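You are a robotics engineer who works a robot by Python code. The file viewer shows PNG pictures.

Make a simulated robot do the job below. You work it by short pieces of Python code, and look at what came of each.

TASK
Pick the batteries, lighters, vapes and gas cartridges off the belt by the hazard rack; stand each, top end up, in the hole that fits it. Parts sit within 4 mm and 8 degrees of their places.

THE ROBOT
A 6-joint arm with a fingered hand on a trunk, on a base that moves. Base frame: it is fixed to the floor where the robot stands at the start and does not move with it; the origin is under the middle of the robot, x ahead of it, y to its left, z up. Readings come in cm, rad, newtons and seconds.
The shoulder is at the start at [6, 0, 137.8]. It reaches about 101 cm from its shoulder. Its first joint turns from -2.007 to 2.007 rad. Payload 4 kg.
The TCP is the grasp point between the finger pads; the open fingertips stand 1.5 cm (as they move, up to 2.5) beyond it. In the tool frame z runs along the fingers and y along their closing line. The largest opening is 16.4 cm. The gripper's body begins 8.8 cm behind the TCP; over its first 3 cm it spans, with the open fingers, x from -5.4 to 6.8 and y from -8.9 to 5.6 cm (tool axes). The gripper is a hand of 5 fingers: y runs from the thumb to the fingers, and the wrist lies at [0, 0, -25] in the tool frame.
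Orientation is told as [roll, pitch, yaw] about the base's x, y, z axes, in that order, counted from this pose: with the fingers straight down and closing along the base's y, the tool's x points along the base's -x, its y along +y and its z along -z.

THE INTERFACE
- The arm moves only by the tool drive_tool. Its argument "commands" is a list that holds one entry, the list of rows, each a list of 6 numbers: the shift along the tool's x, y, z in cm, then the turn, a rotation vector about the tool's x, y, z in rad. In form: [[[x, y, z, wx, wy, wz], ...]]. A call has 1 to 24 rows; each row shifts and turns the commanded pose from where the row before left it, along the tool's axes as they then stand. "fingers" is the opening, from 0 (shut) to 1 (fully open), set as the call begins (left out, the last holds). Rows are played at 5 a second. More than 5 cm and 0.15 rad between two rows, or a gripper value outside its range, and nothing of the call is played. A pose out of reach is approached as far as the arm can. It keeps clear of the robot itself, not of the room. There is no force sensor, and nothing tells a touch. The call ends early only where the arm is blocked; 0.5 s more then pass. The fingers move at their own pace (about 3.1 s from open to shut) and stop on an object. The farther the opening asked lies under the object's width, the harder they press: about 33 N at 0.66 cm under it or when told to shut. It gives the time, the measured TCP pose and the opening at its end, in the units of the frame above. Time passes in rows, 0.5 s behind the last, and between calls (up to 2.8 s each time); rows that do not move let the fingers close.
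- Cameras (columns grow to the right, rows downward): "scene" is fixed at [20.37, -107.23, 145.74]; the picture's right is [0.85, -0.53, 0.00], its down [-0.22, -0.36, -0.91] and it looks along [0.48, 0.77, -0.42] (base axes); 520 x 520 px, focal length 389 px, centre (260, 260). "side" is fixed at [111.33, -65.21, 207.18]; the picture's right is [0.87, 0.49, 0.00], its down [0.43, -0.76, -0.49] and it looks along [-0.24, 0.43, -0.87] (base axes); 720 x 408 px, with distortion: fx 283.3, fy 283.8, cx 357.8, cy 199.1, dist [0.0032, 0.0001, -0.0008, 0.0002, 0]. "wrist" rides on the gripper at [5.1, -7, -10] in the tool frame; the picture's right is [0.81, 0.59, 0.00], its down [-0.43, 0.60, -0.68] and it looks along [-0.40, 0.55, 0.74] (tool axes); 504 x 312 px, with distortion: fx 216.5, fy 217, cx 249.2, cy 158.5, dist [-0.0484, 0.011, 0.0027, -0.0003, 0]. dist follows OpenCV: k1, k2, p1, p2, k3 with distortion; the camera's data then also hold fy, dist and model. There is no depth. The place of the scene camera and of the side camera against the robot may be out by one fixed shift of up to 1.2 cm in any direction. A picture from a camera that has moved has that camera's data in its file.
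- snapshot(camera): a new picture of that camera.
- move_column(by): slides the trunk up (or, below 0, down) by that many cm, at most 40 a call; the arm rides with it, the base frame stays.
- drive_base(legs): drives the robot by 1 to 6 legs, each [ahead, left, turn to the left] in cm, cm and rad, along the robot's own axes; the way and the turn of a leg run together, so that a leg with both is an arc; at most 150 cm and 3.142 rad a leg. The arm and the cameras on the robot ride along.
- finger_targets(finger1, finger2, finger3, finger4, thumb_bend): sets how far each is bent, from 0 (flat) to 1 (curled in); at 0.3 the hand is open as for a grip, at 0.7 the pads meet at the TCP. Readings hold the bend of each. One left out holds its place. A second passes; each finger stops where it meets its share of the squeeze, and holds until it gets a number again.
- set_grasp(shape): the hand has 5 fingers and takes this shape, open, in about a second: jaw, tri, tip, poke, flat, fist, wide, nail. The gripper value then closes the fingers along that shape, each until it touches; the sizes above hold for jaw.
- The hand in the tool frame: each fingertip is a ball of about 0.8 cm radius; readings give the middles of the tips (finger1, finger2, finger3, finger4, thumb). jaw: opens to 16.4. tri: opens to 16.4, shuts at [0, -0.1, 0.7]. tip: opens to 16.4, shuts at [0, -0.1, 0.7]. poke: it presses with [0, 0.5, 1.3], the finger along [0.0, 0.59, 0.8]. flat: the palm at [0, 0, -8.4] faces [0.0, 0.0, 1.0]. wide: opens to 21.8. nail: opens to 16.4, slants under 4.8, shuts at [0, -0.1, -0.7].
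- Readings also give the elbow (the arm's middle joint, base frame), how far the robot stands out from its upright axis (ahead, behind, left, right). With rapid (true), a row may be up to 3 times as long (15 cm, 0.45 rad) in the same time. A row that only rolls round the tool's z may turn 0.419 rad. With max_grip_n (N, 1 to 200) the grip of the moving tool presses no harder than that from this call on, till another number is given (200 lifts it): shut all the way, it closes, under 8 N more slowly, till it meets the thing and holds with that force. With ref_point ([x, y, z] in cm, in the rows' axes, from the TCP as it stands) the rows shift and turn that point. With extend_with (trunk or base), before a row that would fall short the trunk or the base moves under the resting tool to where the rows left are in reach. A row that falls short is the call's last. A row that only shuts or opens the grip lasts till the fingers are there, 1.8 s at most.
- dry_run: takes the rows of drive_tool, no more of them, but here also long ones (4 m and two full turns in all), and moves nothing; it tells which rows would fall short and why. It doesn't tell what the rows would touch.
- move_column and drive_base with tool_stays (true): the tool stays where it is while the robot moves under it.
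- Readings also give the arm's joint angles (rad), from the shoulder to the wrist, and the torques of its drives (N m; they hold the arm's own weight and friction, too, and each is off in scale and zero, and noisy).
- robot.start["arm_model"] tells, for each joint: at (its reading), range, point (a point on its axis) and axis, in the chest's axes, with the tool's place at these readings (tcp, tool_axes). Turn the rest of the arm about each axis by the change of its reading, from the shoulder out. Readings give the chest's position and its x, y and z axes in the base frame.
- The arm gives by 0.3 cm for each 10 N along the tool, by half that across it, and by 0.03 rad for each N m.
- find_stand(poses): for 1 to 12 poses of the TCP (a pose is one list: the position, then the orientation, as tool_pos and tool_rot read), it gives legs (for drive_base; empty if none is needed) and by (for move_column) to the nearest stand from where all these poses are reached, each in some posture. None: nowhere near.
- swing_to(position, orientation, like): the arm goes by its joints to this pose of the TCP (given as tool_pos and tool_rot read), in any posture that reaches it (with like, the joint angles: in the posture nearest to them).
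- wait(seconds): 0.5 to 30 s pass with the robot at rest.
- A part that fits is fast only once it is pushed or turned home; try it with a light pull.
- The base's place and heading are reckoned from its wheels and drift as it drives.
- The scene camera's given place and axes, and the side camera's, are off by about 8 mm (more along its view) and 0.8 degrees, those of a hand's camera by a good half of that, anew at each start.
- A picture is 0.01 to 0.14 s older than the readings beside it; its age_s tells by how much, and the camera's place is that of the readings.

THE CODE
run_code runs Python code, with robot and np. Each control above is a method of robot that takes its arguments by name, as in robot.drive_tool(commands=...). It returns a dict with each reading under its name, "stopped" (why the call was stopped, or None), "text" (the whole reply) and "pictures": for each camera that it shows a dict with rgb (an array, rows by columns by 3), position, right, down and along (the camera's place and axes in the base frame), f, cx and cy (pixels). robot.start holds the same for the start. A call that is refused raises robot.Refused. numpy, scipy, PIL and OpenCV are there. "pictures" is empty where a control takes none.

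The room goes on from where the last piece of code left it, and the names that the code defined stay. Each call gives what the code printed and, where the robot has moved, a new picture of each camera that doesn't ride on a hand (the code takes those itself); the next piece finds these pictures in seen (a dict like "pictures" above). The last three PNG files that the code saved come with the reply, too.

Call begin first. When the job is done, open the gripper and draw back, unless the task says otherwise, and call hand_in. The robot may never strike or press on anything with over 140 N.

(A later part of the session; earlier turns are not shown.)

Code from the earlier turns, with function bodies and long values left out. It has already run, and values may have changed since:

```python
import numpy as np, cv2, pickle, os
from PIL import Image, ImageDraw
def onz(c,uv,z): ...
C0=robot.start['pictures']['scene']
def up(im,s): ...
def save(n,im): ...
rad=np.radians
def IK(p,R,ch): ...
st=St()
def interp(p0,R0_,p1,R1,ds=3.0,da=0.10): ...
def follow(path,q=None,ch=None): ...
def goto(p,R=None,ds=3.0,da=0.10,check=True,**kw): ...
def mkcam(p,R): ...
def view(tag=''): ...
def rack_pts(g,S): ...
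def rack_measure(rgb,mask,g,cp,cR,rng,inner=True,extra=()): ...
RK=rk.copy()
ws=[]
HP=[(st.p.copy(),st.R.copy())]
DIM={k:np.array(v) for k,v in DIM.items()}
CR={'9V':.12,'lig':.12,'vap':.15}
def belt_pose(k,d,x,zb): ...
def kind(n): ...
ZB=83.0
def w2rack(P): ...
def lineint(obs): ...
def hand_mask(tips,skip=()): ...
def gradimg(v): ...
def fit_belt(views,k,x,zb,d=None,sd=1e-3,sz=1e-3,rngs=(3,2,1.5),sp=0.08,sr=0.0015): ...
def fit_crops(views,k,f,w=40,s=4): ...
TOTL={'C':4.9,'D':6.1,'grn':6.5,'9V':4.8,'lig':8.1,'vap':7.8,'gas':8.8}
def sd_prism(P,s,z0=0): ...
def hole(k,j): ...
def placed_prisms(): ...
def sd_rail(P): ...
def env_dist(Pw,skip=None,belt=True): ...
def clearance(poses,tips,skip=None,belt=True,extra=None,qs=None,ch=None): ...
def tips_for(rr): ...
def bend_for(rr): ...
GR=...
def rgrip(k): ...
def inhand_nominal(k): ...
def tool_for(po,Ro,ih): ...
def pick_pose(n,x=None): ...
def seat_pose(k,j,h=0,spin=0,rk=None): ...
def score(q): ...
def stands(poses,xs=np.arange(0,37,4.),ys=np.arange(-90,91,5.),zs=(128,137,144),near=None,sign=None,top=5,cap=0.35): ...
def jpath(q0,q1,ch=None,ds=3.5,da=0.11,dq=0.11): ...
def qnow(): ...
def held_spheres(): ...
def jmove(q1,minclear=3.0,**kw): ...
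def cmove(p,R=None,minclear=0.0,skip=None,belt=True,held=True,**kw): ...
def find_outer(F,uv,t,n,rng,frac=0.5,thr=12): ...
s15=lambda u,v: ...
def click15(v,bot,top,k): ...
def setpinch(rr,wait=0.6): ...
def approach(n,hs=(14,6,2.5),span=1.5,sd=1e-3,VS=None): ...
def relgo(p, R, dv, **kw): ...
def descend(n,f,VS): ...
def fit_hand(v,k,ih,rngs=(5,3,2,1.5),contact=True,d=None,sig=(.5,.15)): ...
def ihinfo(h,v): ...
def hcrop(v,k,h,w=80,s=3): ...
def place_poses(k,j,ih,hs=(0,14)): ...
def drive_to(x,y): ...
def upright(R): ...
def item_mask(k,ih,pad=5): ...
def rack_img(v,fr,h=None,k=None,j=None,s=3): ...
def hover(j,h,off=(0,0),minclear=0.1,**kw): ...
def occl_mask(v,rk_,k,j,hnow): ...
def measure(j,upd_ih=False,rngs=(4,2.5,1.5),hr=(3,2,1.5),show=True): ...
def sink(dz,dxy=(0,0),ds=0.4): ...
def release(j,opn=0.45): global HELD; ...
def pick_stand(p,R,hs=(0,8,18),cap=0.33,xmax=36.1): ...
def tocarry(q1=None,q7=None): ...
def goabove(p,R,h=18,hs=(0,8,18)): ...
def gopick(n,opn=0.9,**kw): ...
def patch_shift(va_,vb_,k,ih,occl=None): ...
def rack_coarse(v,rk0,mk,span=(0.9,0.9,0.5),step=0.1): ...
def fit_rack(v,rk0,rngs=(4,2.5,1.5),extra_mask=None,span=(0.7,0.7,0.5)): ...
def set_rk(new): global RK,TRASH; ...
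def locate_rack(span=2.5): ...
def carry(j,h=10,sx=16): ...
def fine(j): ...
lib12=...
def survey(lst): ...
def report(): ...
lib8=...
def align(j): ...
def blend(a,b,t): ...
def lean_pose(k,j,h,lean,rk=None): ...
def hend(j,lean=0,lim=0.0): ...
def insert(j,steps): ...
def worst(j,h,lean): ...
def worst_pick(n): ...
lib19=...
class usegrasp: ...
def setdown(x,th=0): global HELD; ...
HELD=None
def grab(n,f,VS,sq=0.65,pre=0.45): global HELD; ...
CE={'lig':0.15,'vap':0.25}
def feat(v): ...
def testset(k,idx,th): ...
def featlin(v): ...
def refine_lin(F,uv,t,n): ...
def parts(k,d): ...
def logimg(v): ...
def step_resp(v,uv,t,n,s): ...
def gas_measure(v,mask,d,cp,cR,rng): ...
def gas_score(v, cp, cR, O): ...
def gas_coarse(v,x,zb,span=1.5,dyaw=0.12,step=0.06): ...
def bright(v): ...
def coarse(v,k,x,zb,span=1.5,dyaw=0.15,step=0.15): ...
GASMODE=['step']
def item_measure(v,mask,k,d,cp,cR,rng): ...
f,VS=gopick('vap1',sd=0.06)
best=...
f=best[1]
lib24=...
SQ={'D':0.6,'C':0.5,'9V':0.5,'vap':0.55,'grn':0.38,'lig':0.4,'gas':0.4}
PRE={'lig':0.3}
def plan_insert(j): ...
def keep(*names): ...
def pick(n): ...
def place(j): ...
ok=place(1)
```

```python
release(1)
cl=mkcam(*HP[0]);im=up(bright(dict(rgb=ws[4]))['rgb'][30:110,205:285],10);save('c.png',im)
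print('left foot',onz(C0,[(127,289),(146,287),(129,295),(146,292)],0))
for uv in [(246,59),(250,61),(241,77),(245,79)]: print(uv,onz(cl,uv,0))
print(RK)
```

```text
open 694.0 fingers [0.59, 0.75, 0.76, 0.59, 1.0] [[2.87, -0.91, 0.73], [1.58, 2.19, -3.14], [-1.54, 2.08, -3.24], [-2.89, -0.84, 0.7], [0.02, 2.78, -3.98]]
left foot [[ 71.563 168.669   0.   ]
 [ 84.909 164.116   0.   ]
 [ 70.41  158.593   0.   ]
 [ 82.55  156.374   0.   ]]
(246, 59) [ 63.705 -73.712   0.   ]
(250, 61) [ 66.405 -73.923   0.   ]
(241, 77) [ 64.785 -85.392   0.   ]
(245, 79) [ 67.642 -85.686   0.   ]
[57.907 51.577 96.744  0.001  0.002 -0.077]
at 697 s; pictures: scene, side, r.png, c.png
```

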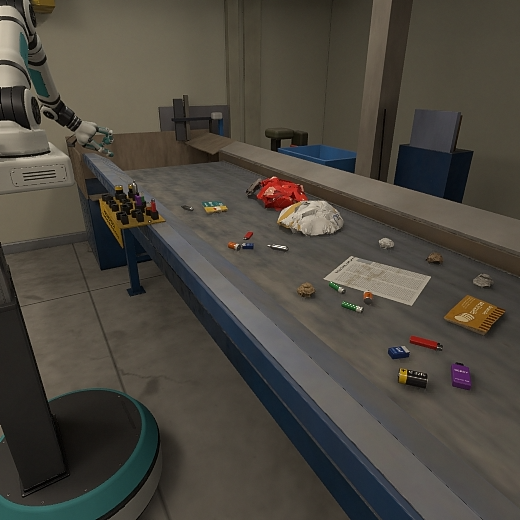

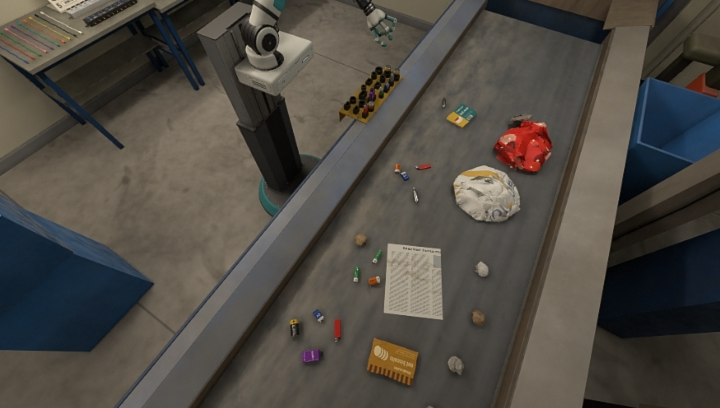

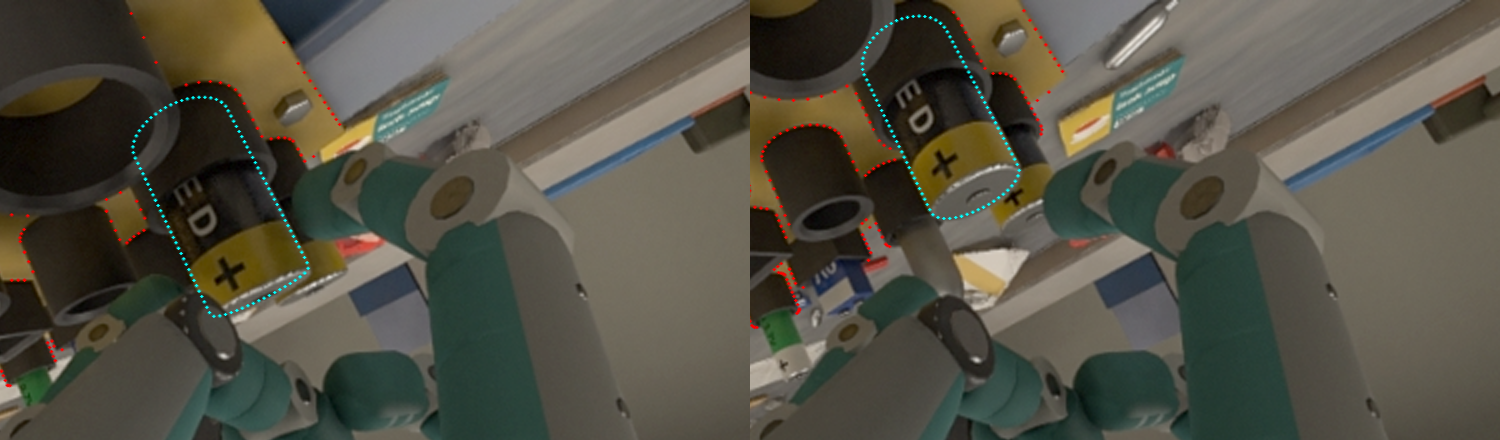

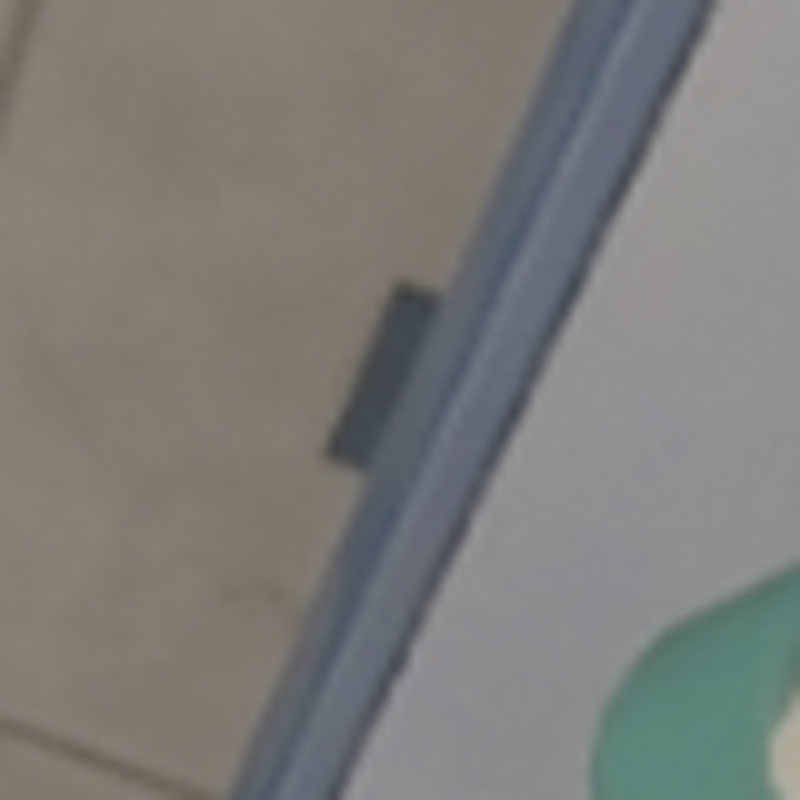

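```python
lib25 = r'''
def legdist(x,y):
    P=w2rack([x,y,RK[2]]);return float(sd_prism(np.array([[P[0],P[1],0.5]]),('r',17,-132,6,6.2,1))[0])-31
def pick_stand(p,R,hs=(0,8,18),cap=0.3,xmax=38.1,z=None):
    S=stands([(p+[0,0,h],R) for h in hs],xs=np.arange(12,xmax,2.),ys=np.arange(-72,101,3.),zs=(st.ch[2] if z is None else z,),sign=0,top=2000,cap=cap)
    S=[s for s in S if legdist(*s[2][:2])>5.5]
    return S[0] if S else None
_drive0=drive_to
def drive_to(x,y):
    assert min(legdist(*(st.base[:2]*(1-t)+t*np.array([x,y]))) for t in np.linspace(0,1,30))>4.5,'leg'
    _drive0(x,y)
'''
exec(lib25)
report()
with usegrasp('C',(0,2.3,0.1)): print(worst_pick('C3'),pick_stand(*pick_pose('C3')),worst_pick('C1'))
for hz in (1.0,1.5):
    with usegrasp('C',(0,hz,0.1)): print(hz,worst_pick('C1'))
```

```text
C1 [88.7 19.1] -70.0 {'belt': 0.52, 'item': -0.63} (array([26., 15.]), np.float64(0.37))
lig2 [100.7  27.5] -139.0 {'belt': 0.31, 'item': 0.32} (array([20., 18.]), np.float64(0.3))
9V1 [93.9 16.9] 143.0 {'belt': 0.4, 'item': -0.71} (array([14., 15.]), np.float64(0.31))
gas3 [102.3   8.4] 122.0 {'belt': 0.54, 'item': 0.22} (array([26., 15.]), np.float64(0.38))
grn3 [ 94.3 -40.4] -71.0 {'belt': 0.37, 'item': -0.11} (array([ 38., -24.]), np.float64(0.39))
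C3 [102.3 -39.4] 41.0 {'belt': 0.52} None
lig3 [ 97.1 -62.8] -61.0 {'belt': 0.31, 'item': 0.75} None
grn2 [ 99.  -28.6] -95.0 {'belt': 0.37, 'item': -0.99} (array([38., -9.]), np.float64(0.34))
9V3 [ 87.9 -61.9] -23.0 {'belt': 0.4, 'item': -0.64} (array([ 38., -42.]), np.float64(0.23))
vap2 [ 92.4 -75.5] 34.0 {'belt': 0.44, 'item': -0.09} (array([ 38., -42.]), np.float64(0.16))
D3 [ 82.  -69.9] 126.0 {'belt': 0.8} (array([ 26., -57.]), np.float64(0.3))
gas1 [94.2 77.7] 98.0 {'belt': 0.54} (array([38., 51.]), np.float64(0.38))
{'belt': [(0, 3, 0.55), (3, 3, 0.55)]} (np.float64(0.26445098876199225), np.float64(0.3809058074325161), array([ 38.  , -12.  , 137.86,   0.  ]), 0, array([ 0.429,  1.453,  0.   ,  0.981,  0.   ,  0.708, -1.15 ])) {'belt': [(0, 3, 0.55), (3, 3, 0.55)], 'item': [(0, 2, 0.54), (0, 3, 0.66)]}
1.0 {'belt': [(0, 3, 0.55), (3, 3, 0.55)]}
1.5 {'belt': [(0, 3, 0.55), (3, 3, 0.55)]}
at 697 s; pictures: none, as the robot has not moved
```

```python
lib26 = r'''
UP={'C':(0,2.3,0.1),'lig':(0,3.6,0.47),'9V':(0,2.2,0.25),'vap':(0,3.4,0.25),'grn':(0,3.1,0.14),'gas':(0,4.0,0.12),'D':(0,2.9,0.1)}
def relocate(n,xt,up_=None):
    k=kind(n);xt=np.array(xt,float);GASMODE[0]='step'
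    with usegrasp(k,up_ or UP[k]):
        p,R=pick_pose(n);p2,R2=pick_pose(n,xt);print(worst_pick(n))
        S=stands([(p,R),(p+[0,0,16],R),(p2,R2),(p2+[0,0,8],R2)],xs=np.arange(12,38.1,2.),ys=np.arange(-72,101,3.),zs=(st.ch[2],),sign=0,top=2000,cap=0.3)
        S=[s for s in S if legdist(*s[2][:2])>5.5 and follow(interp(p+[0,0,8],R,p2+[0,0,8],R2),IK(p+[0,0,8],R,s[2])[0],s[2])[1]>0.1]
        s=S[0];print(' stand',s[2],round(s[1],2));q=IK(p+[0,0,16],R,s[2])[0]
        tocarry(q[0],q[6]);drive_to(*s[2][:2]);jmove(IK(p+[0,0,16],R,st.ch)[0],minclear=2);setpinch(rgrip(k)+0.8,wait=0)
        f,VS=approach(n,hs=(12,6,2.5),span=2.5);w=worst_pick(n);print(' ',w);assert all(v[0][2]>0.1 for a,v in w.items()),'tight'
        grab(n,f,VS,sq=SQ[k],pre=PRE.get(k,0.45));goto(st.p+[0,0,4],ds=1.5)
        p2,R2=tool_for(*belt_pose(k,DIM[k],xt,ZB),HELD['ih']);cmove(p2+[0,0,7],R2,minclear=1.0,ds=2.5);setdown(xt)
    goto(st.p+[0,0,10]);keep('g.png','s.png')
'''
exec(lib26)
lib8=lib8.replace("(0.22*R[:,0]+0.14*np.array","((0.22 if GR[k][0]>5 else 0.1)*R[:,0]+(0.14 if GR[k][0]>5 else -0.1)*np.array");exec(lib8)
lib19=lib19.replace("sc,x1=coarse(v,k,IT[n],ZB,1.5,0.2)","sc,x1=coarse(v,k,IT[n],ZB,1.2,0.2)");exec(lib19)
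relocate('C3',(91,-8,rad(90)))
```

```text
{'belt': [(0, 3, 0.55), (3, 3, 0.55)]}
 stand [ 32.   -27.   137.86   0.  ] 0.3
 h 12 x [102.469 -39.668] 41.5 zb 83.02 d [1.302 1.302 4.62 ] med 0.28 [47] dv [ 0.     0.    -0.006]
 h 6 x [102.486 -39.623] 41.5 zb 83.04 d [1.302 1.302 4.62 ] med 0.23 [46, 48] dv [-0.012 -0.03  -0.012]
 h 2.5 x [102.465 -39.615] 41.5 zb 83.11 d [1.302 1.302 4.62 ] med 0.21 [47, 49, 57] dv [-0.007 -0.013 -0.03 ]
  {'belt': [(0, 3, 0.55), (3, 3, 0.55)]}
  err [ 0.15  0.02 -0.78] x -0.09 zb 83.07
  err [-0.03 -0.08  0.03] x -0.04 zb 83.07
  shut 0.5 [0.65, 0.75, 0.76, 0.65, 1.0] [ 1.75 -0.59  0.57] [-1.86 -0.59  0.61]
  tilt 3.9 side 0.9 spin 0.2 pinch in item [-0.07  0.02  2.4 ] bottom [-0.03 -2.98  0.77] med 0.14 n 35
  tilt -0.1 side 0.0 spin 0.2 pinch in item [-0.09  0.02  2.35] bottom [ 0.03 -2.94  0.6 ] med 0.12 n 37 [ 1.75 -0.59  0.57] [-1.86 -0.59  0.61]
 set down 10.4 [91.023 -7.663] 89.7 [38] 0.12
at 736 s; pictures: scene, side, w.png, g.png, s.png
```

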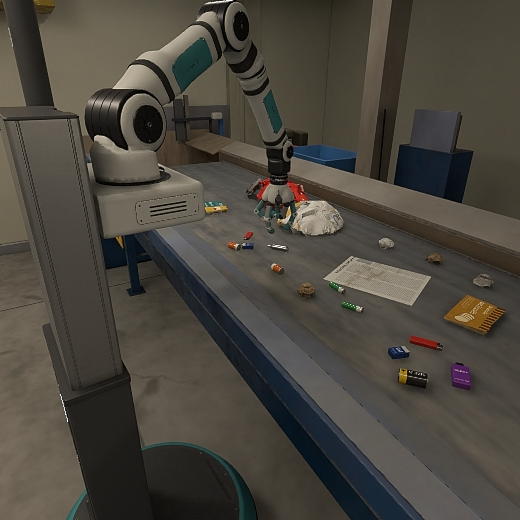

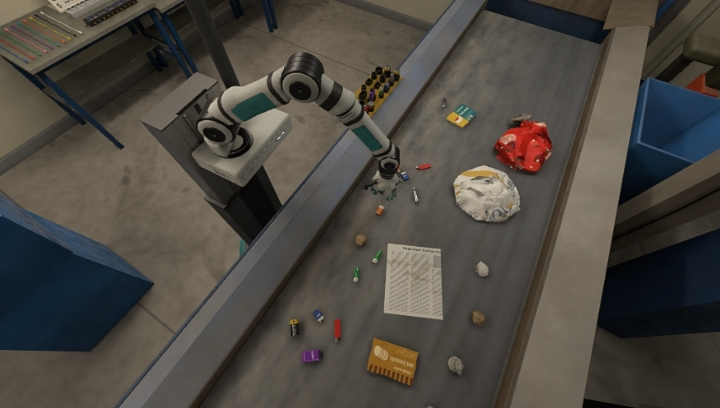

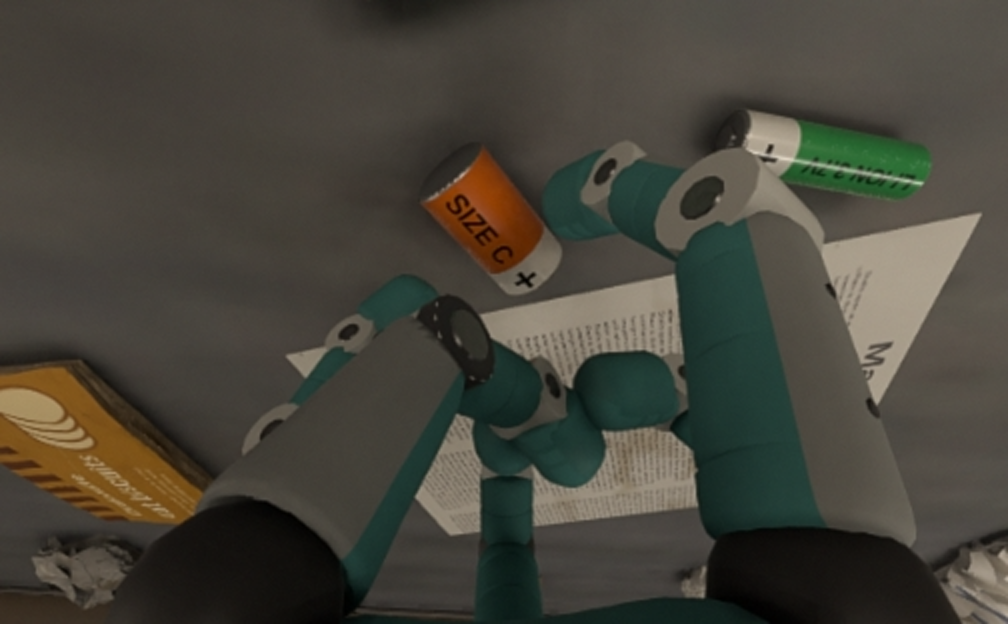

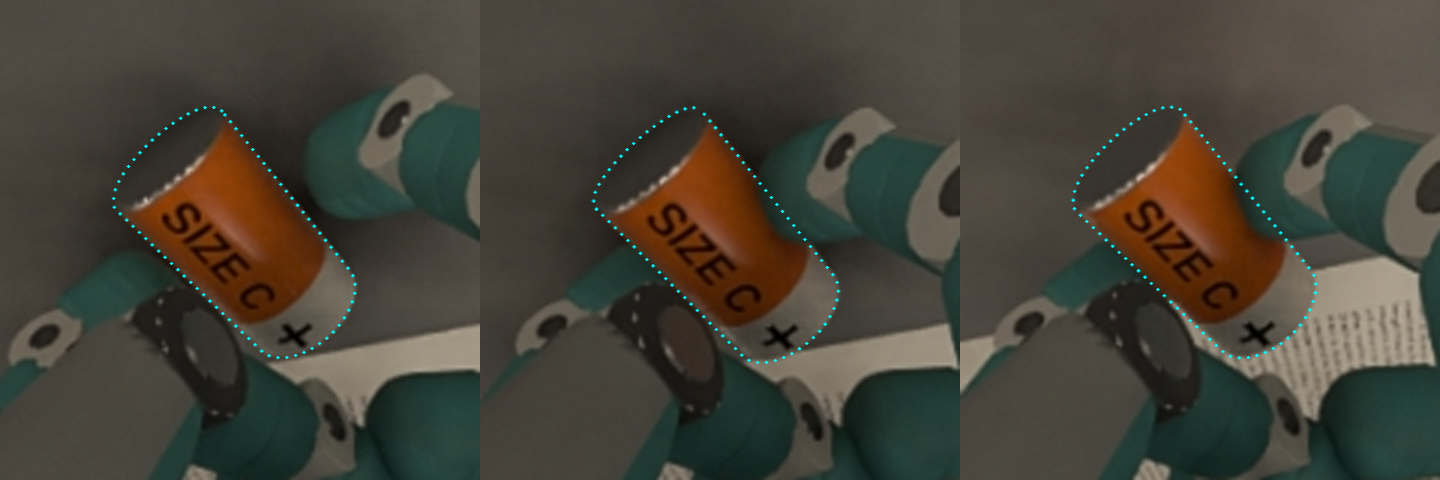

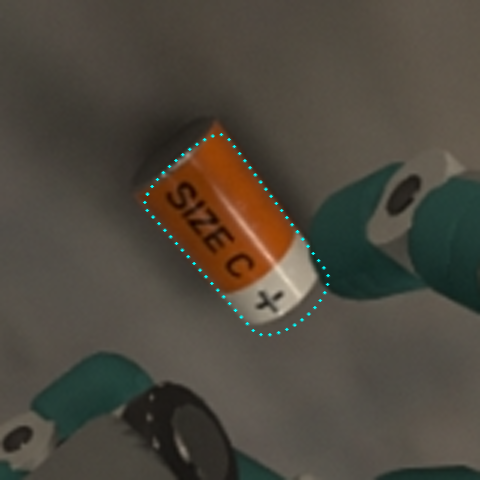

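```python
GR['C']=(33,3.75,0.14)
pick('C3');ok=place(1)
```

```text
C3 {'rail': 10.65, 'plate': 28.75, 'belt': 0.49, 'trash': 14.84, 'item': 6.95}
 stand [ 32.   -27.   137.82   0.  ] 0.3 [-0.586  1.557  0.     0.901 -0.534  1.094 -0.631]
 h 14 x [91.022 -8.193] 89.5 zb 82.92 d [1.302 1.302 4.62 ] med 0.38 [34] dv [-0.     0.     0.024]
 h 6 x [90.997 -8.094] 89.6 zb 82.91 d [1.302 1.302 4.62 ] med 0.18 [34, 48] dv [ 0.013 -0.053  0.02 ]
 h 2.5 x [90.95  -8.106] 89.6 zb 82.97 d [1.302 1.302 4.62 ] med 0.15 [34, 49, 69] dv [ 0.05   0.032 -0.02 ]
  {'belt': [(1, 2, 0.49), (2, 2, 0.49)]}
  err [ 0.08  0.13 -0.79] x -0.08 zb 83.01
  err [ 0.06  0.05 -0.08] x -0.06 zb 83.0
  shut 0.47 [0.65, 0.75, 0.76, 0.64, 1.0] [ 1.76 -0.52  0.69] [-1.79 -0.47  0.67]
  tilt 36.3 side 1.0 spin -0.1 pinch in item [-0.04  0.02  3.75] bottom [-0.04 -3.51  2.92] med 0.12 n 51
  tilt 41.0 side 1.2 spin -0.2 pinch in item [-0.06  0.02  3.66] bottom [-0.03 -3.24  3.09] med 0.15 n 47 [ 1.76 -0.52  0.69] [-1.79 -0.47  0.67]
  rack at [ 0.497 -0.4    0.06   0.    -0.001 -0.005] n 384 inl 0.94 sc 4.9
 carry {'rail': 13.78, 'plate': 13.05, 'belt': 93.0, 'sleeve': 10.75, 'placed': 6.82, 'trash': 51.5, 'item': 42.53} [-1.29   0.761  0.     1.703 -1.21   0.908  2.285]
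  tilt 41.9 side 1.5 spin -0.3 pinch in item [-0.06  0.03  3.74] bottom [-0.05 -3.26  3.2 ] med 0.28 n 55 sd [0.049 0.052 0.099 0.03  0.018] (0.75, 0, 0)
  e0 [-0.02  0.1   5.  ] slip [-0.13  0.05  0.01] lean [ 1.5 -0.3] spin -0.1 | rack n 167 inl 0.99 sc 4.5 y [ 0.04 -0.04  0.03] | tilt 39.8 side 0.8 spin -0.2 pinch in item [-0.08 -0.    3.68] bottom [ 0.01 -3.33  3.04] med 0.19 n 53
  e0 [-0.01  0.03  3.01] slip [-0.13  0.04  0.04] lean [ 1.2 -0.2] spin -0.1 | rack n 169 inl 0.99 sc 4.5 y [ 0.01 -0.   -0.02] | tilt 39.4 side 0.9 spin -0.2 pinch in item [-0.09 -0.01  3.65] bottom [ 0.02 -3.32  2.99] med 0.17 n 54
  insert plan [(np.float64(0.45), 0), (np.float64(0.45), 2), (np.float64(0.35), 4), (np.float64(0.35), 5.5)] (np.float64(0.45), 0) [(3, 2, 0.1), (0, 2, 0.21), (0, 2, 0.24), (3, 2, 0.26)]
  e0 [ 0.03 -0.09  1.8 ] slip [-0.15  0.06  0.03] lean [ 2.3 -0.8] spin -0.2 | rack n 174 inl 0.98 sc 4.6 y [-0.02 -0.22  0.01] | tilt 38.9 side 0.5 spin -0.2 pinch in item [-0.09 -0.    3.66] bottom [ 0.04 -3.35  2.98] med 0.20 n 25
  h 1.73 0 patch (0.94, 0, 0) tq -23.01 1.14
  e0 [0.03 0.03 0.45] slip [ 0.01 -0.04 -0.01] lean [-0.2  1. ] spin 0.2 | rack n 130 inl 0.95 sc 4.5 y [-0.06  0.22 -0.07] | tilt 41.2 side 1.8 spin -0.2 pinch in item [-0.06  0.01  3.7 ] bottom [-0.07 -3.28  3.12] med 0.28 n 13
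  h 0.45 0 patch (0.93, 0, 0) tq -23.44 1.16
at 775 s; pictures: scene, side, g.png, a.png, i.png
```

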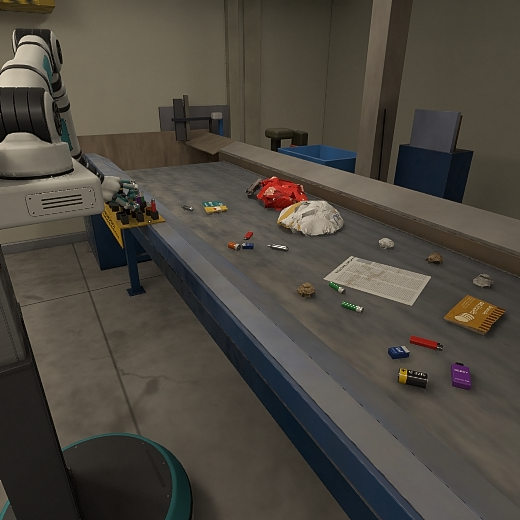

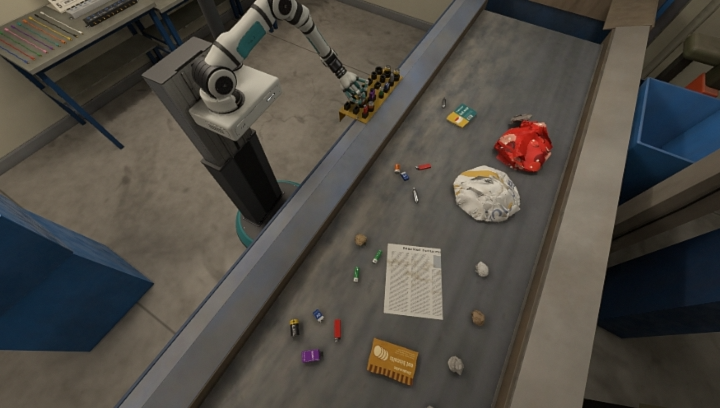

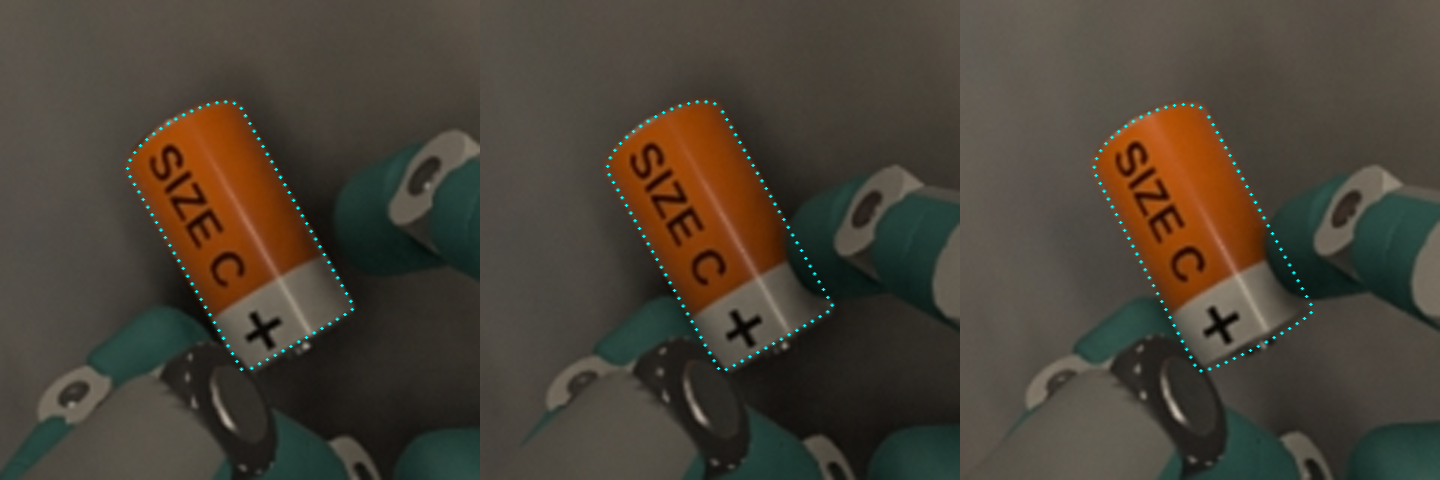

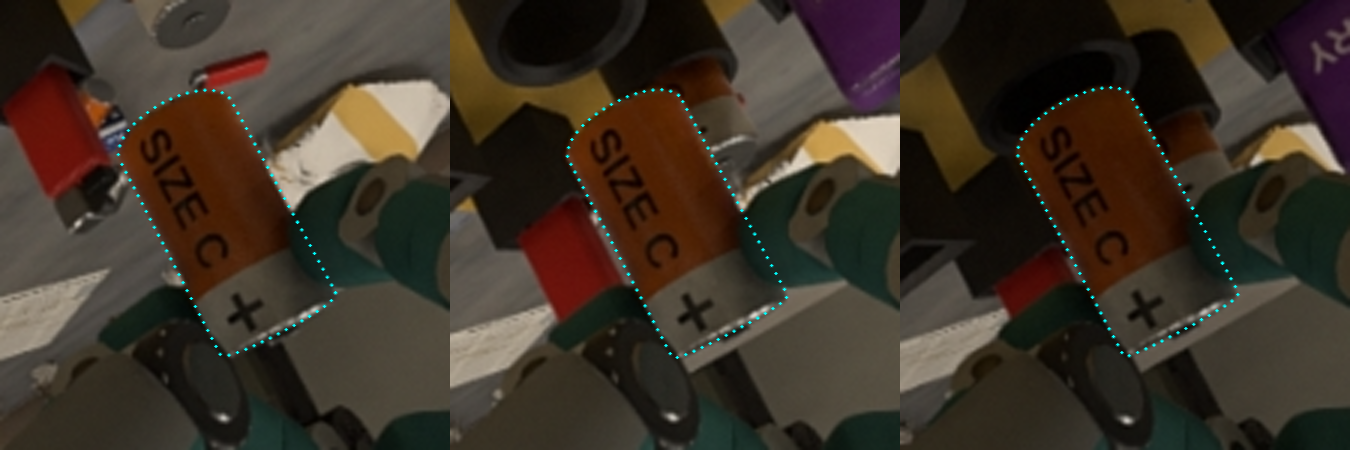

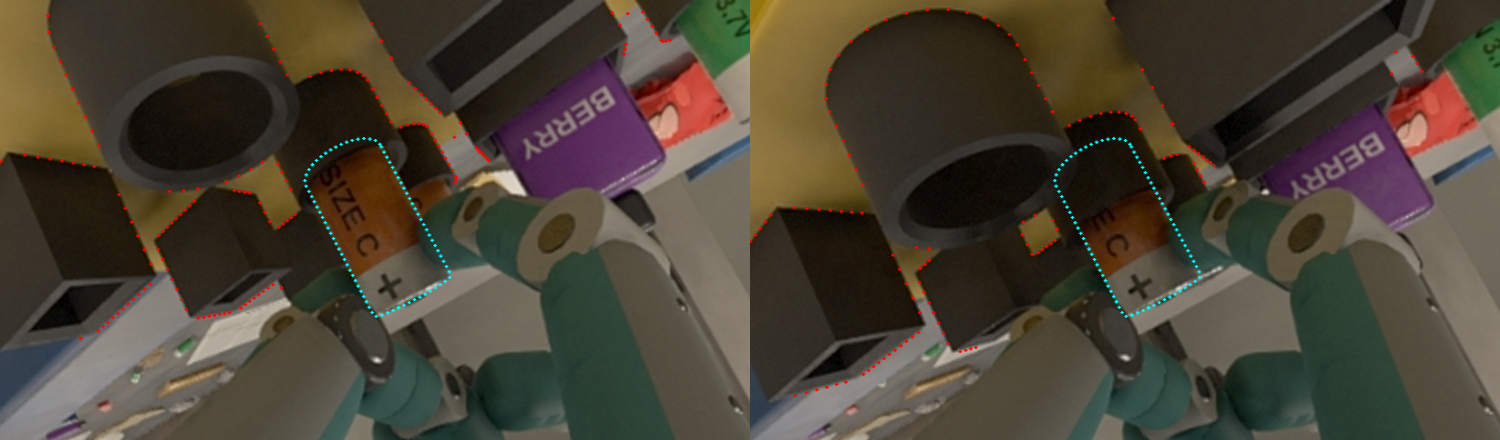

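```python
release(1,0.3)
for n in ('lig3','9V3','vap2'):
    for z in (137.8,145.5):
        for hs in ((0,8,18),(0,8,12)):
            s=pick_stand(*pick_pose(n),hs=hs,z=z);print(n,z,hs,None if s is None else (s[2],round(s[1],2),s[4]))
report()
```

```text
open 776.8 fingers [0.61, 0.75, 0.76, 0.61, 1.0] [[2.5, -0.82, 0.67], [1.58, 2.19, -3.14], [-1.54, 2.08, -3.24], [-2.51, -0.86, 0.7], [0.02, 2.78, -3.98]]
lig3 137.8 (0, 8, 18) (array([ 38. , -45. , 137.8,   0. ]), np.float64(0.1), array([0.472, 1.626, 0.   , 0.704, 0.26 , 1.191, 0.457]))
lig3 137.8 (0, 8, 12) (array([ 38. , -45. , 137.8,   0. ]), np.float64(0.1), array([0.472, 1.626, 0.   , 0.704, 0.26 , 1.191, 0.457]))
lig3 145.5 (0, 8, 18) None
lig3 145.5 (0, 8, 12) None
9V3 137.8 (0, 8, 18) (array([ 38. , -45. , 137.8,   0. ]), np.float64(0.27), array([0.386, 1.49 , 0.   , 1.039, 0.014, 1.136, 0.016]))
9V3 137.8 (0, 8, 12) (array([ 38. , -42. , 137.8,   0. ]), np.float64(0.3), array([ 0.43 ,  1.521,  0.   ,  0.967, -0.01 ,  1.177, -0.012]))
9V3 145.5 (0, 8, 18) (array([ 38. , -45. , 145.5,   0. ]), np.float64(0.14), array([0.386, 1.746, 0.   , 0.736, 0.014, 1.183, 0.017]))
9V3 145.5 (0, 8, 12) (array([ 38. , -45. , 145.5,   0. ]), np.float64(0.14), array([0.386, 1.746, 0.   , 0.736, 0.014, 1.183, 0.017]))
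vap2 137.8 (0, 8, 18) (array([ 38. , -45. , 137.8,   0. ]), np.float64(0.24), array([ 0.355,  1.575,  0.   ,  0.841, -0.459,  1.087, -0.652]))
vap2 137.8 (0, 8, 12) (array([ 38. , -45. , 137.8,   0. ]), np.float64(0.24), array([ 0.355,  1.575,  0.   ,  0.841, -0.459,  1.087, -0.652]))
vap2 145.5 (0, 8, 18) None
vap2 145.5 (0, 8, 12) None
C1 [89.  18.6] -70.0 {'belt': 0.49, 'item': -0.58} (array([26., -9.]), np.float64(0.31))
lig2 [101.1  26.8] -140.0 {'belt': 0.31, 'item': 0.32} (array([22., 24.]), np.float64(0.3))
9V1 [94.2 16.3] 143.0 {'belt': 0.4, 'item': -0.71} (array([24., -9.]), np.float64(0.39))
gas3 [102.6   7.8] 122.0 {'belt': 0.54, 'item': 0.22} (array([32., -9.]), np.float64(0.32))
grn3 [ 94.3 -41. ] -71.0 {'belt': 0.37} (array([ 36., -27.]), np.float64(0.35))
lig3 [ 97.  -63.4] -61.0 {'belt': 0.31, 'item': 0.75} (array([ 38., -45.]), np.float64(0.1))
grn2 [ 99.  -29.3] -95.0 {'belt': 0.37, 'item': -0.23} (array([ 32., -21.]), np.float64(0.32))
9V3 [ 87.8 -62.4] -24.0 {'belt': 0.4, 'item': -0.64} (array([ 38., -45.]), np.float64(0.27))
vap2 [ 92.2 -76. ] 34.0 {'belt': 0.44, 'item': -0.09} (array([ 38., -45.]), np.float64(0.24))
D3 [ 81.8 -70.4] 126.0 {'belt': 0.8} (array([ 16., -60.]), np.float64(0.31))
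gas1 [94.8 77.1] 98.0 {'belt': 0.54} (array([38., 51.]), np.float64(0.37))
at 780 s; pictures: scene, side, r.png
```

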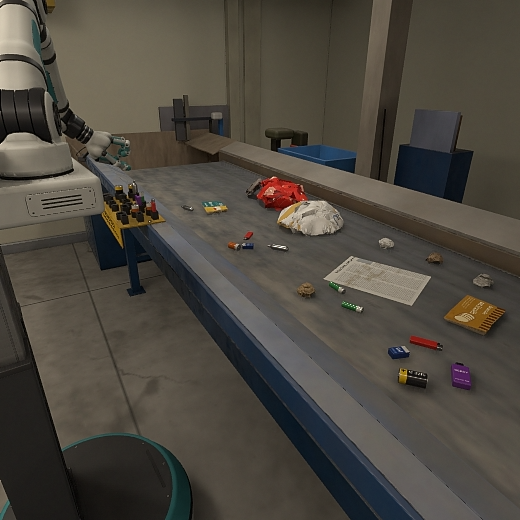

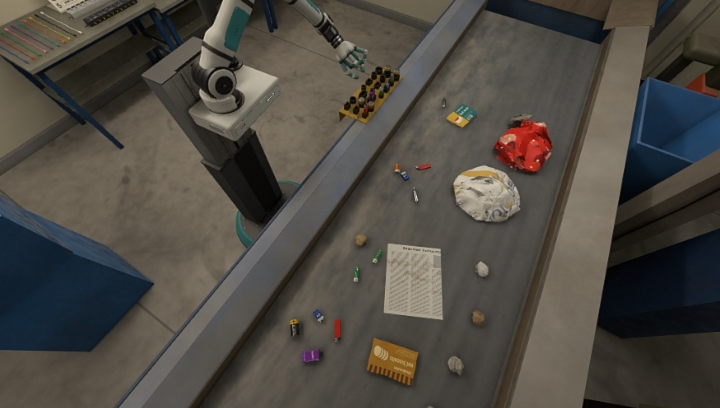

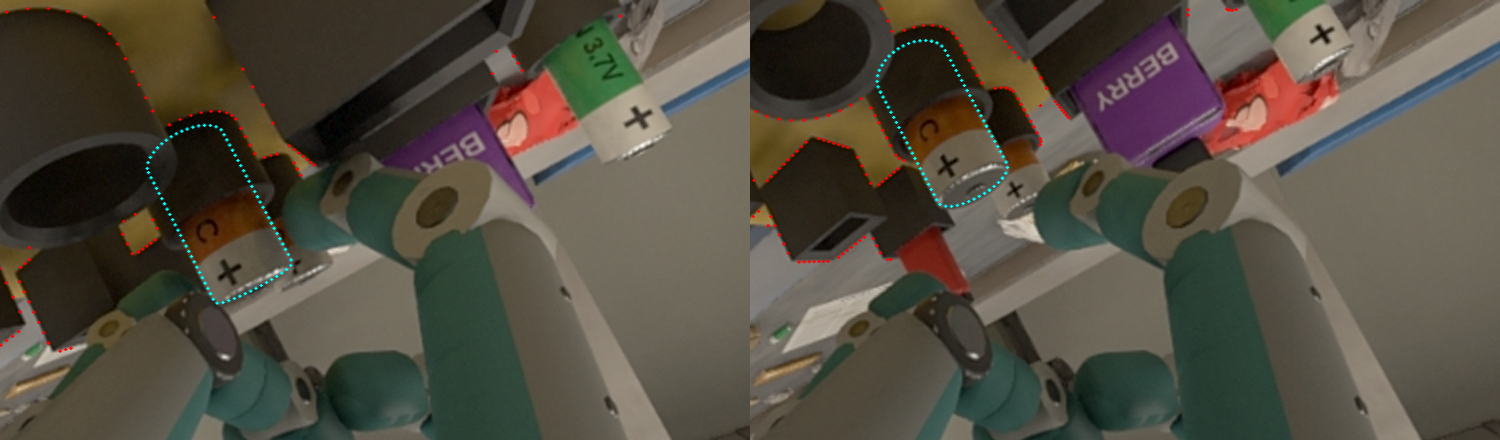

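```python
GR['lig']=(26,5.6,0.5)
pick('lig3');ok=place(1)
```

```text
lig3 {'rail': 23.9, 'plate': 95.62, 'belt': 0.33, 'trash': 34.59, 'item': 0.66}
 stand [ 38.   -45.   137.83   0.  ] 0.06 [0.476 1.651 0.    0.659 0.265 1.226 0.457]
 h 14 x [ 97.439 -63.509] -61.0 zb 83.0 d [1.15 0.56 6.61] med 0.06 [28] dv [-0.  0. -0.]
 h 6 x [ 97.502 -63.514] -61.1 zb 82.99 d [1.15 0.56 6.61] med 0.08 [28, 36] dv [-0.045 -0.002  0.021]
 h 2.5 x [ 97.483 -63.48 ] -61.4 zb 83.0 d [1.15 0.56 6.61] med 0.16 [29, 36, 39] dv [ 0.027 -0.05  -0.017]
  {'belt': [(0, 3, 0.32), (3, 3, 0.32)]}
  err [ 0.19  0.04 -0.54] x 0.18 zb 83.02
  err [-0.11  0.04 -0.02] x -0.07 zb 83.03
  shut 0.54 [0.65, 0.75, 0.76, 0.65, 1.0] [ 1.66 -0.57  0.79] [-1.72 -0.42  0.66]
  tilt 24.4 side 0.7 spin -0.5 pinch in item [-0.05  0.39  5.61] bottom [-0.05 -5.44  3.39] med 0.35 n 37
  tilt 24.1 side -0.2 spin -0.6 pinch in item [-0.01  0.37  5.55] bottom [ 0.07 -5.26  3.37] med 0.10 n 49 [ 1.8  -0.27  0.87] [-1.72 -0.42  0.66]
  rack at [ 0.326 -0.176  0.092 -0.    -0.001 -0.002] n 257 inl 0.93 sc 4.8
 carry {'rail': 13.85, 'plate': 13.12, 'belt': 93.0, 'sleeve': 10.19, 'placed': 7.14, 'trash': 54.04, 'item': 40.88} [-1.358  0.859  0.     1.663 -1.421  1.161  2.466]
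  tilt 25.8 side 0.2 spin -1.2 pinch in item [0.01 0.34 5.57] bottom [ 0.02 -5.21  3.49] med 0.15 n 72 sd [0.033 0.024 0.087 0.025 0.01 ] (0.85, 0, 0)
  e0 [-0.07  0.04  5.72] slip [ 0.11 -0.04 -0.02] lean [-1.2  0.7] spin 0.1 | rack n 28 inl 1.0 sc 4.0 y [-0.1   0.01 -0.02] | tilt 26.1 side 0.5 spin -1.1 pinch in item [-0.    0.35  5.59] bottom [ 0.   -5.21  3.54] med 0.12 n 71
Traceback (most recent call last):
  File "code82", line 3, in <module>
    pick('lig3');ok=place(1)
                    ~~~~~^^^
RuntimeError: rack fit poor
at 830 s; pictures: scene, side, g.png, a.png, w.png
```

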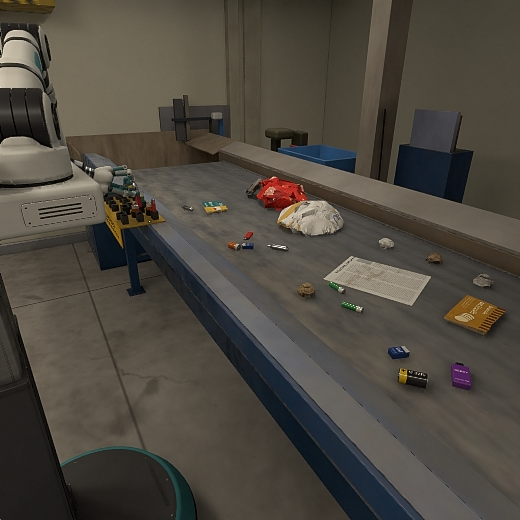

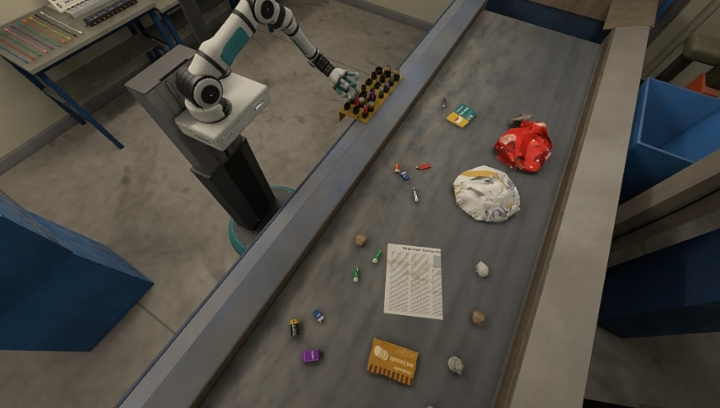

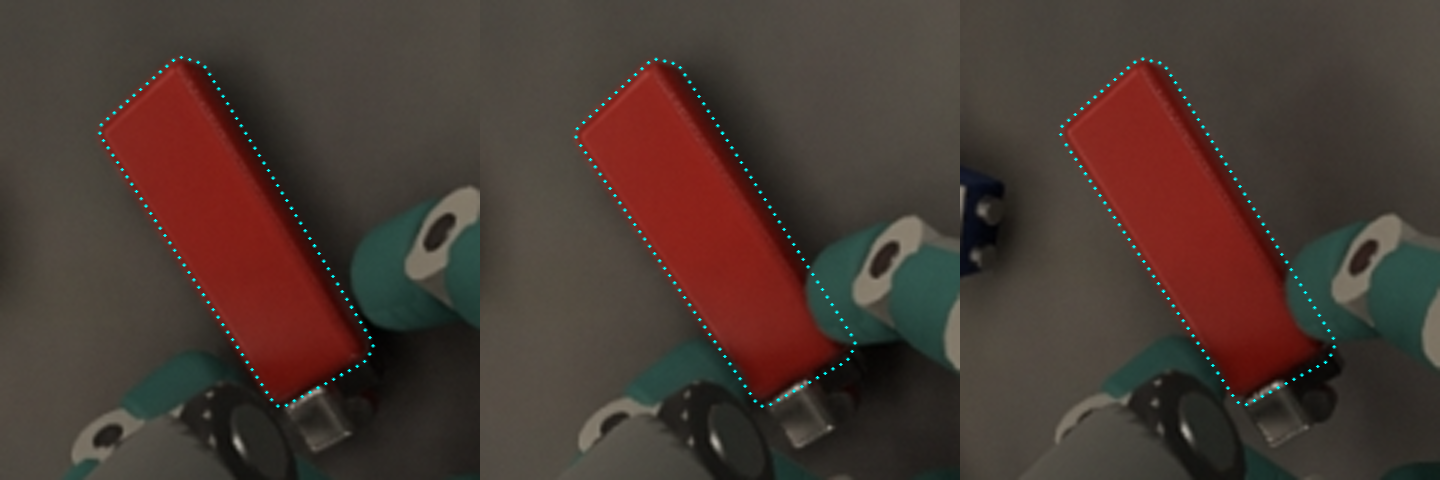

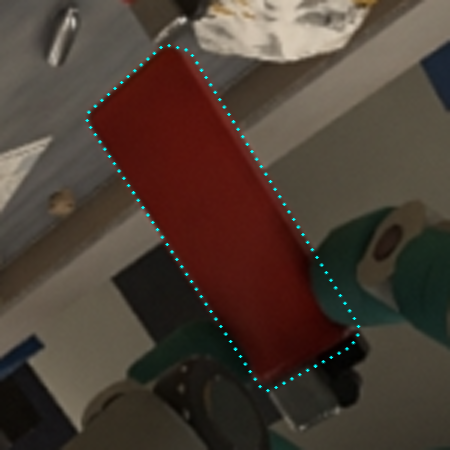

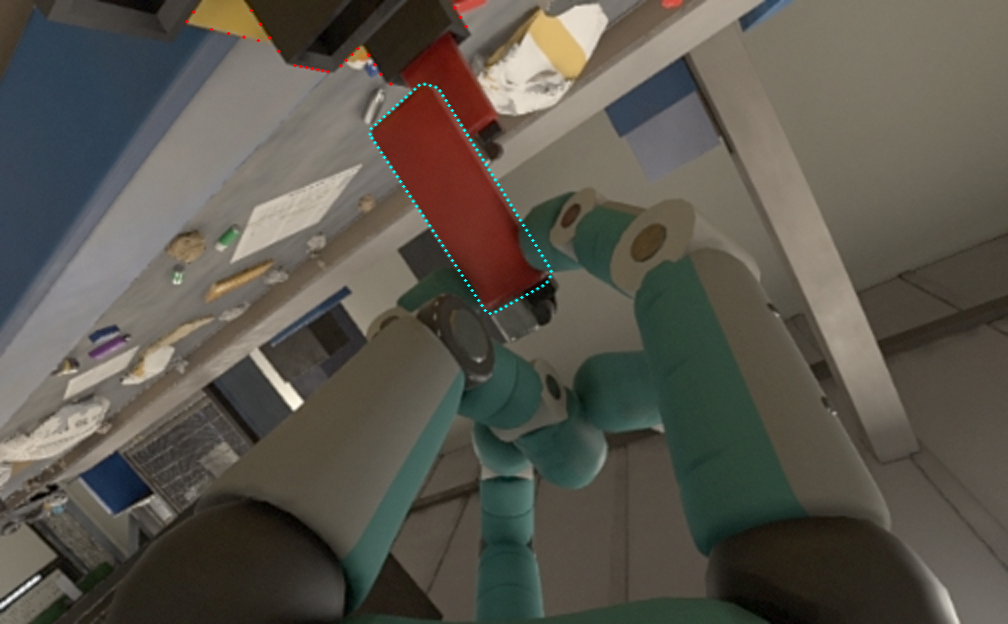

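```python
lib12=lib12.replace("fr['n']>35 and","(fr['n']>35 or (fr['n']>15 and np.abs(fr['y'][:3]).max()<0.25)) and");exec(lib12)
m=fine(1)
assert np.abs(m['e0'][:2]).max()<0.17 and np.abs(m['mv'][:2]).max()<0.25
ok=insert(1,plan_insert(1))
```

```text
e0 [ 0.03 -0.03  3.83] slip [ 0.08 -0.03 -0.02] lean [-1.2  0.1] spin 0.1 | rack n 20 inl 0.85 sc 3.8 y [-0.09  0.04 -0.5 ] | tilt 25.8 side 0.3 spin -0.8 pinch in item [0.   0.35 5.59] bottom [ 0.01 -5.22  3.51] med 0.12 n 66
Traceback (most recent call last):
  File "code83", line 3, in <module>
    m=fine(1)
RuntimeError: rack fit poor
at 831 s; pictures: scene, side, w.png
```

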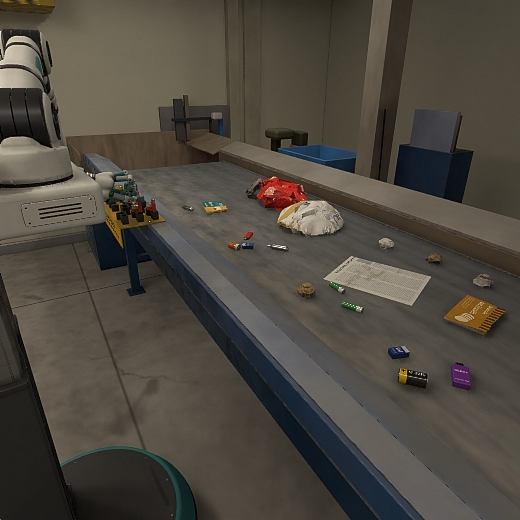

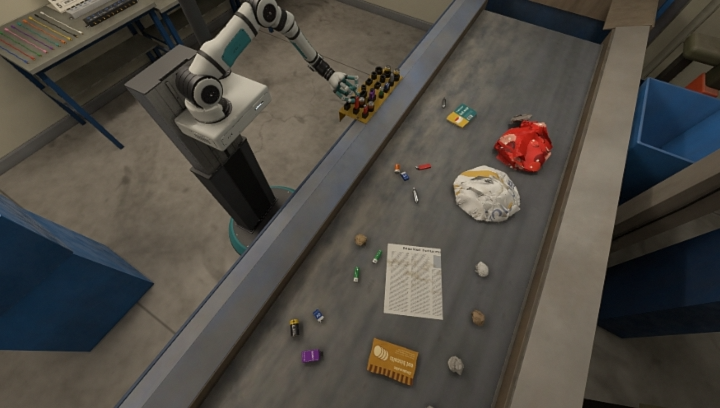

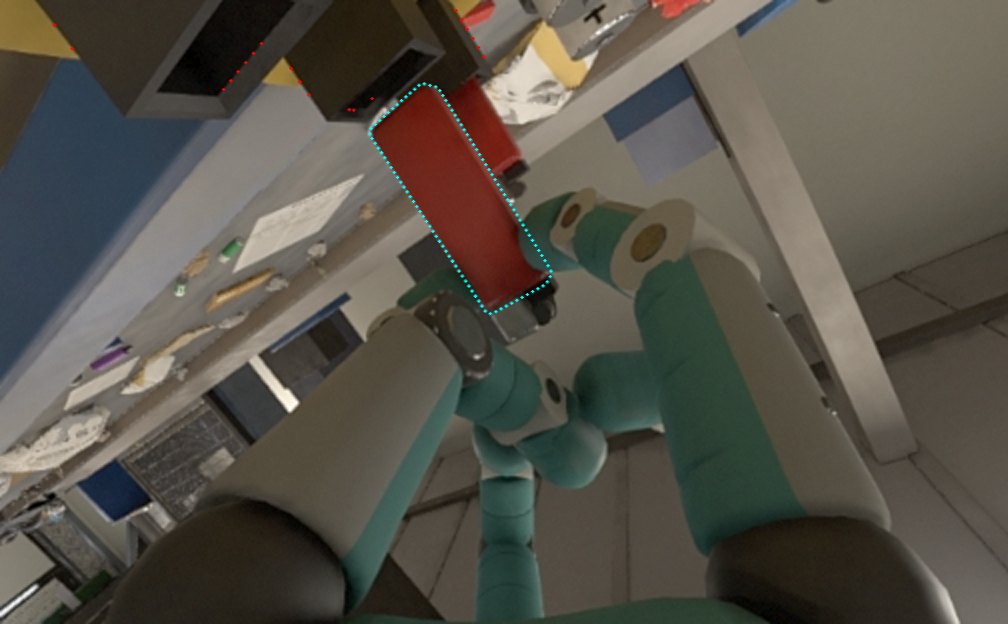

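```python
import inspect
import dis
v=view('place')
print(HELD['rk'],RK)
for span in [(0.7,0.7,0.5),(0.3,0.3,0.2),(0.15,0.15,0.1)]:
    fr=fit_rack(v,HELD['rk'],extra_mask=item_mask(v,HELD['k'],HELD['ih'],6) if False else None,span=span)
    print(span,{k:(np.round(fr[k],3) if k in('y','med','inl','n','sd','sc') else None) for k in fr if k in('y','med','inl','n','sd','sc')})
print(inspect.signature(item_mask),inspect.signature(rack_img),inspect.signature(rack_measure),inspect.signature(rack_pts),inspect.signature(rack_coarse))
save('w.png',rack_img(v,fr,s=3))
```

```text
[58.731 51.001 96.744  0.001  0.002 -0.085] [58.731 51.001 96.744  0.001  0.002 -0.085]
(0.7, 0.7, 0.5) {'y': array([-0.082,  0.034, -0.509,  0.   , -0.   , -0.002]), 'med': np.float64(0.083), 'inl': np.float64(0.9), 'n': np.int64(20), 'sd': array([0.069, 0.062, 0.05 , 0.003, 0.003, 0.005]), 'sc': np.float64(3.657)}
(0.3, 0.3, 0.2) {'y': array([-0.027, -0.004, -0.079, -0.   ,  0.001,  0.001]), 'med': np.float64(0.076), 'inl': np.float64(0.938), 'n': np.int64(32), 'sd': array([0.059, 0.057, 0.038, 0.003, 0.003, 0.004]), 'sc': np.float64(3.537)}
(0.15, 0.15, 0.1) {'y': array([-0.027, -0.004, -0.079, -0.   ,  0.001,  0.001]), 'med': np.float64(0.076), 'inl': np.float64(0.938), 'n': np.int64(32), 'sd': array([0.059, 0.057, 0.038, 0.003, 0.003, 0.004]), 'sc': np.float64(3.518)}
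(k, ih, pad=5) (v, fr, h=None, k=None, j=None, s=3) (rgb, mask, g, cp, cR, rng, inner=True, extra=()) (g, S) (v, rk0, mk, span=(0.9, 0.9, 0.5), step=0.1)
at 831 s; pictures: w.png
```

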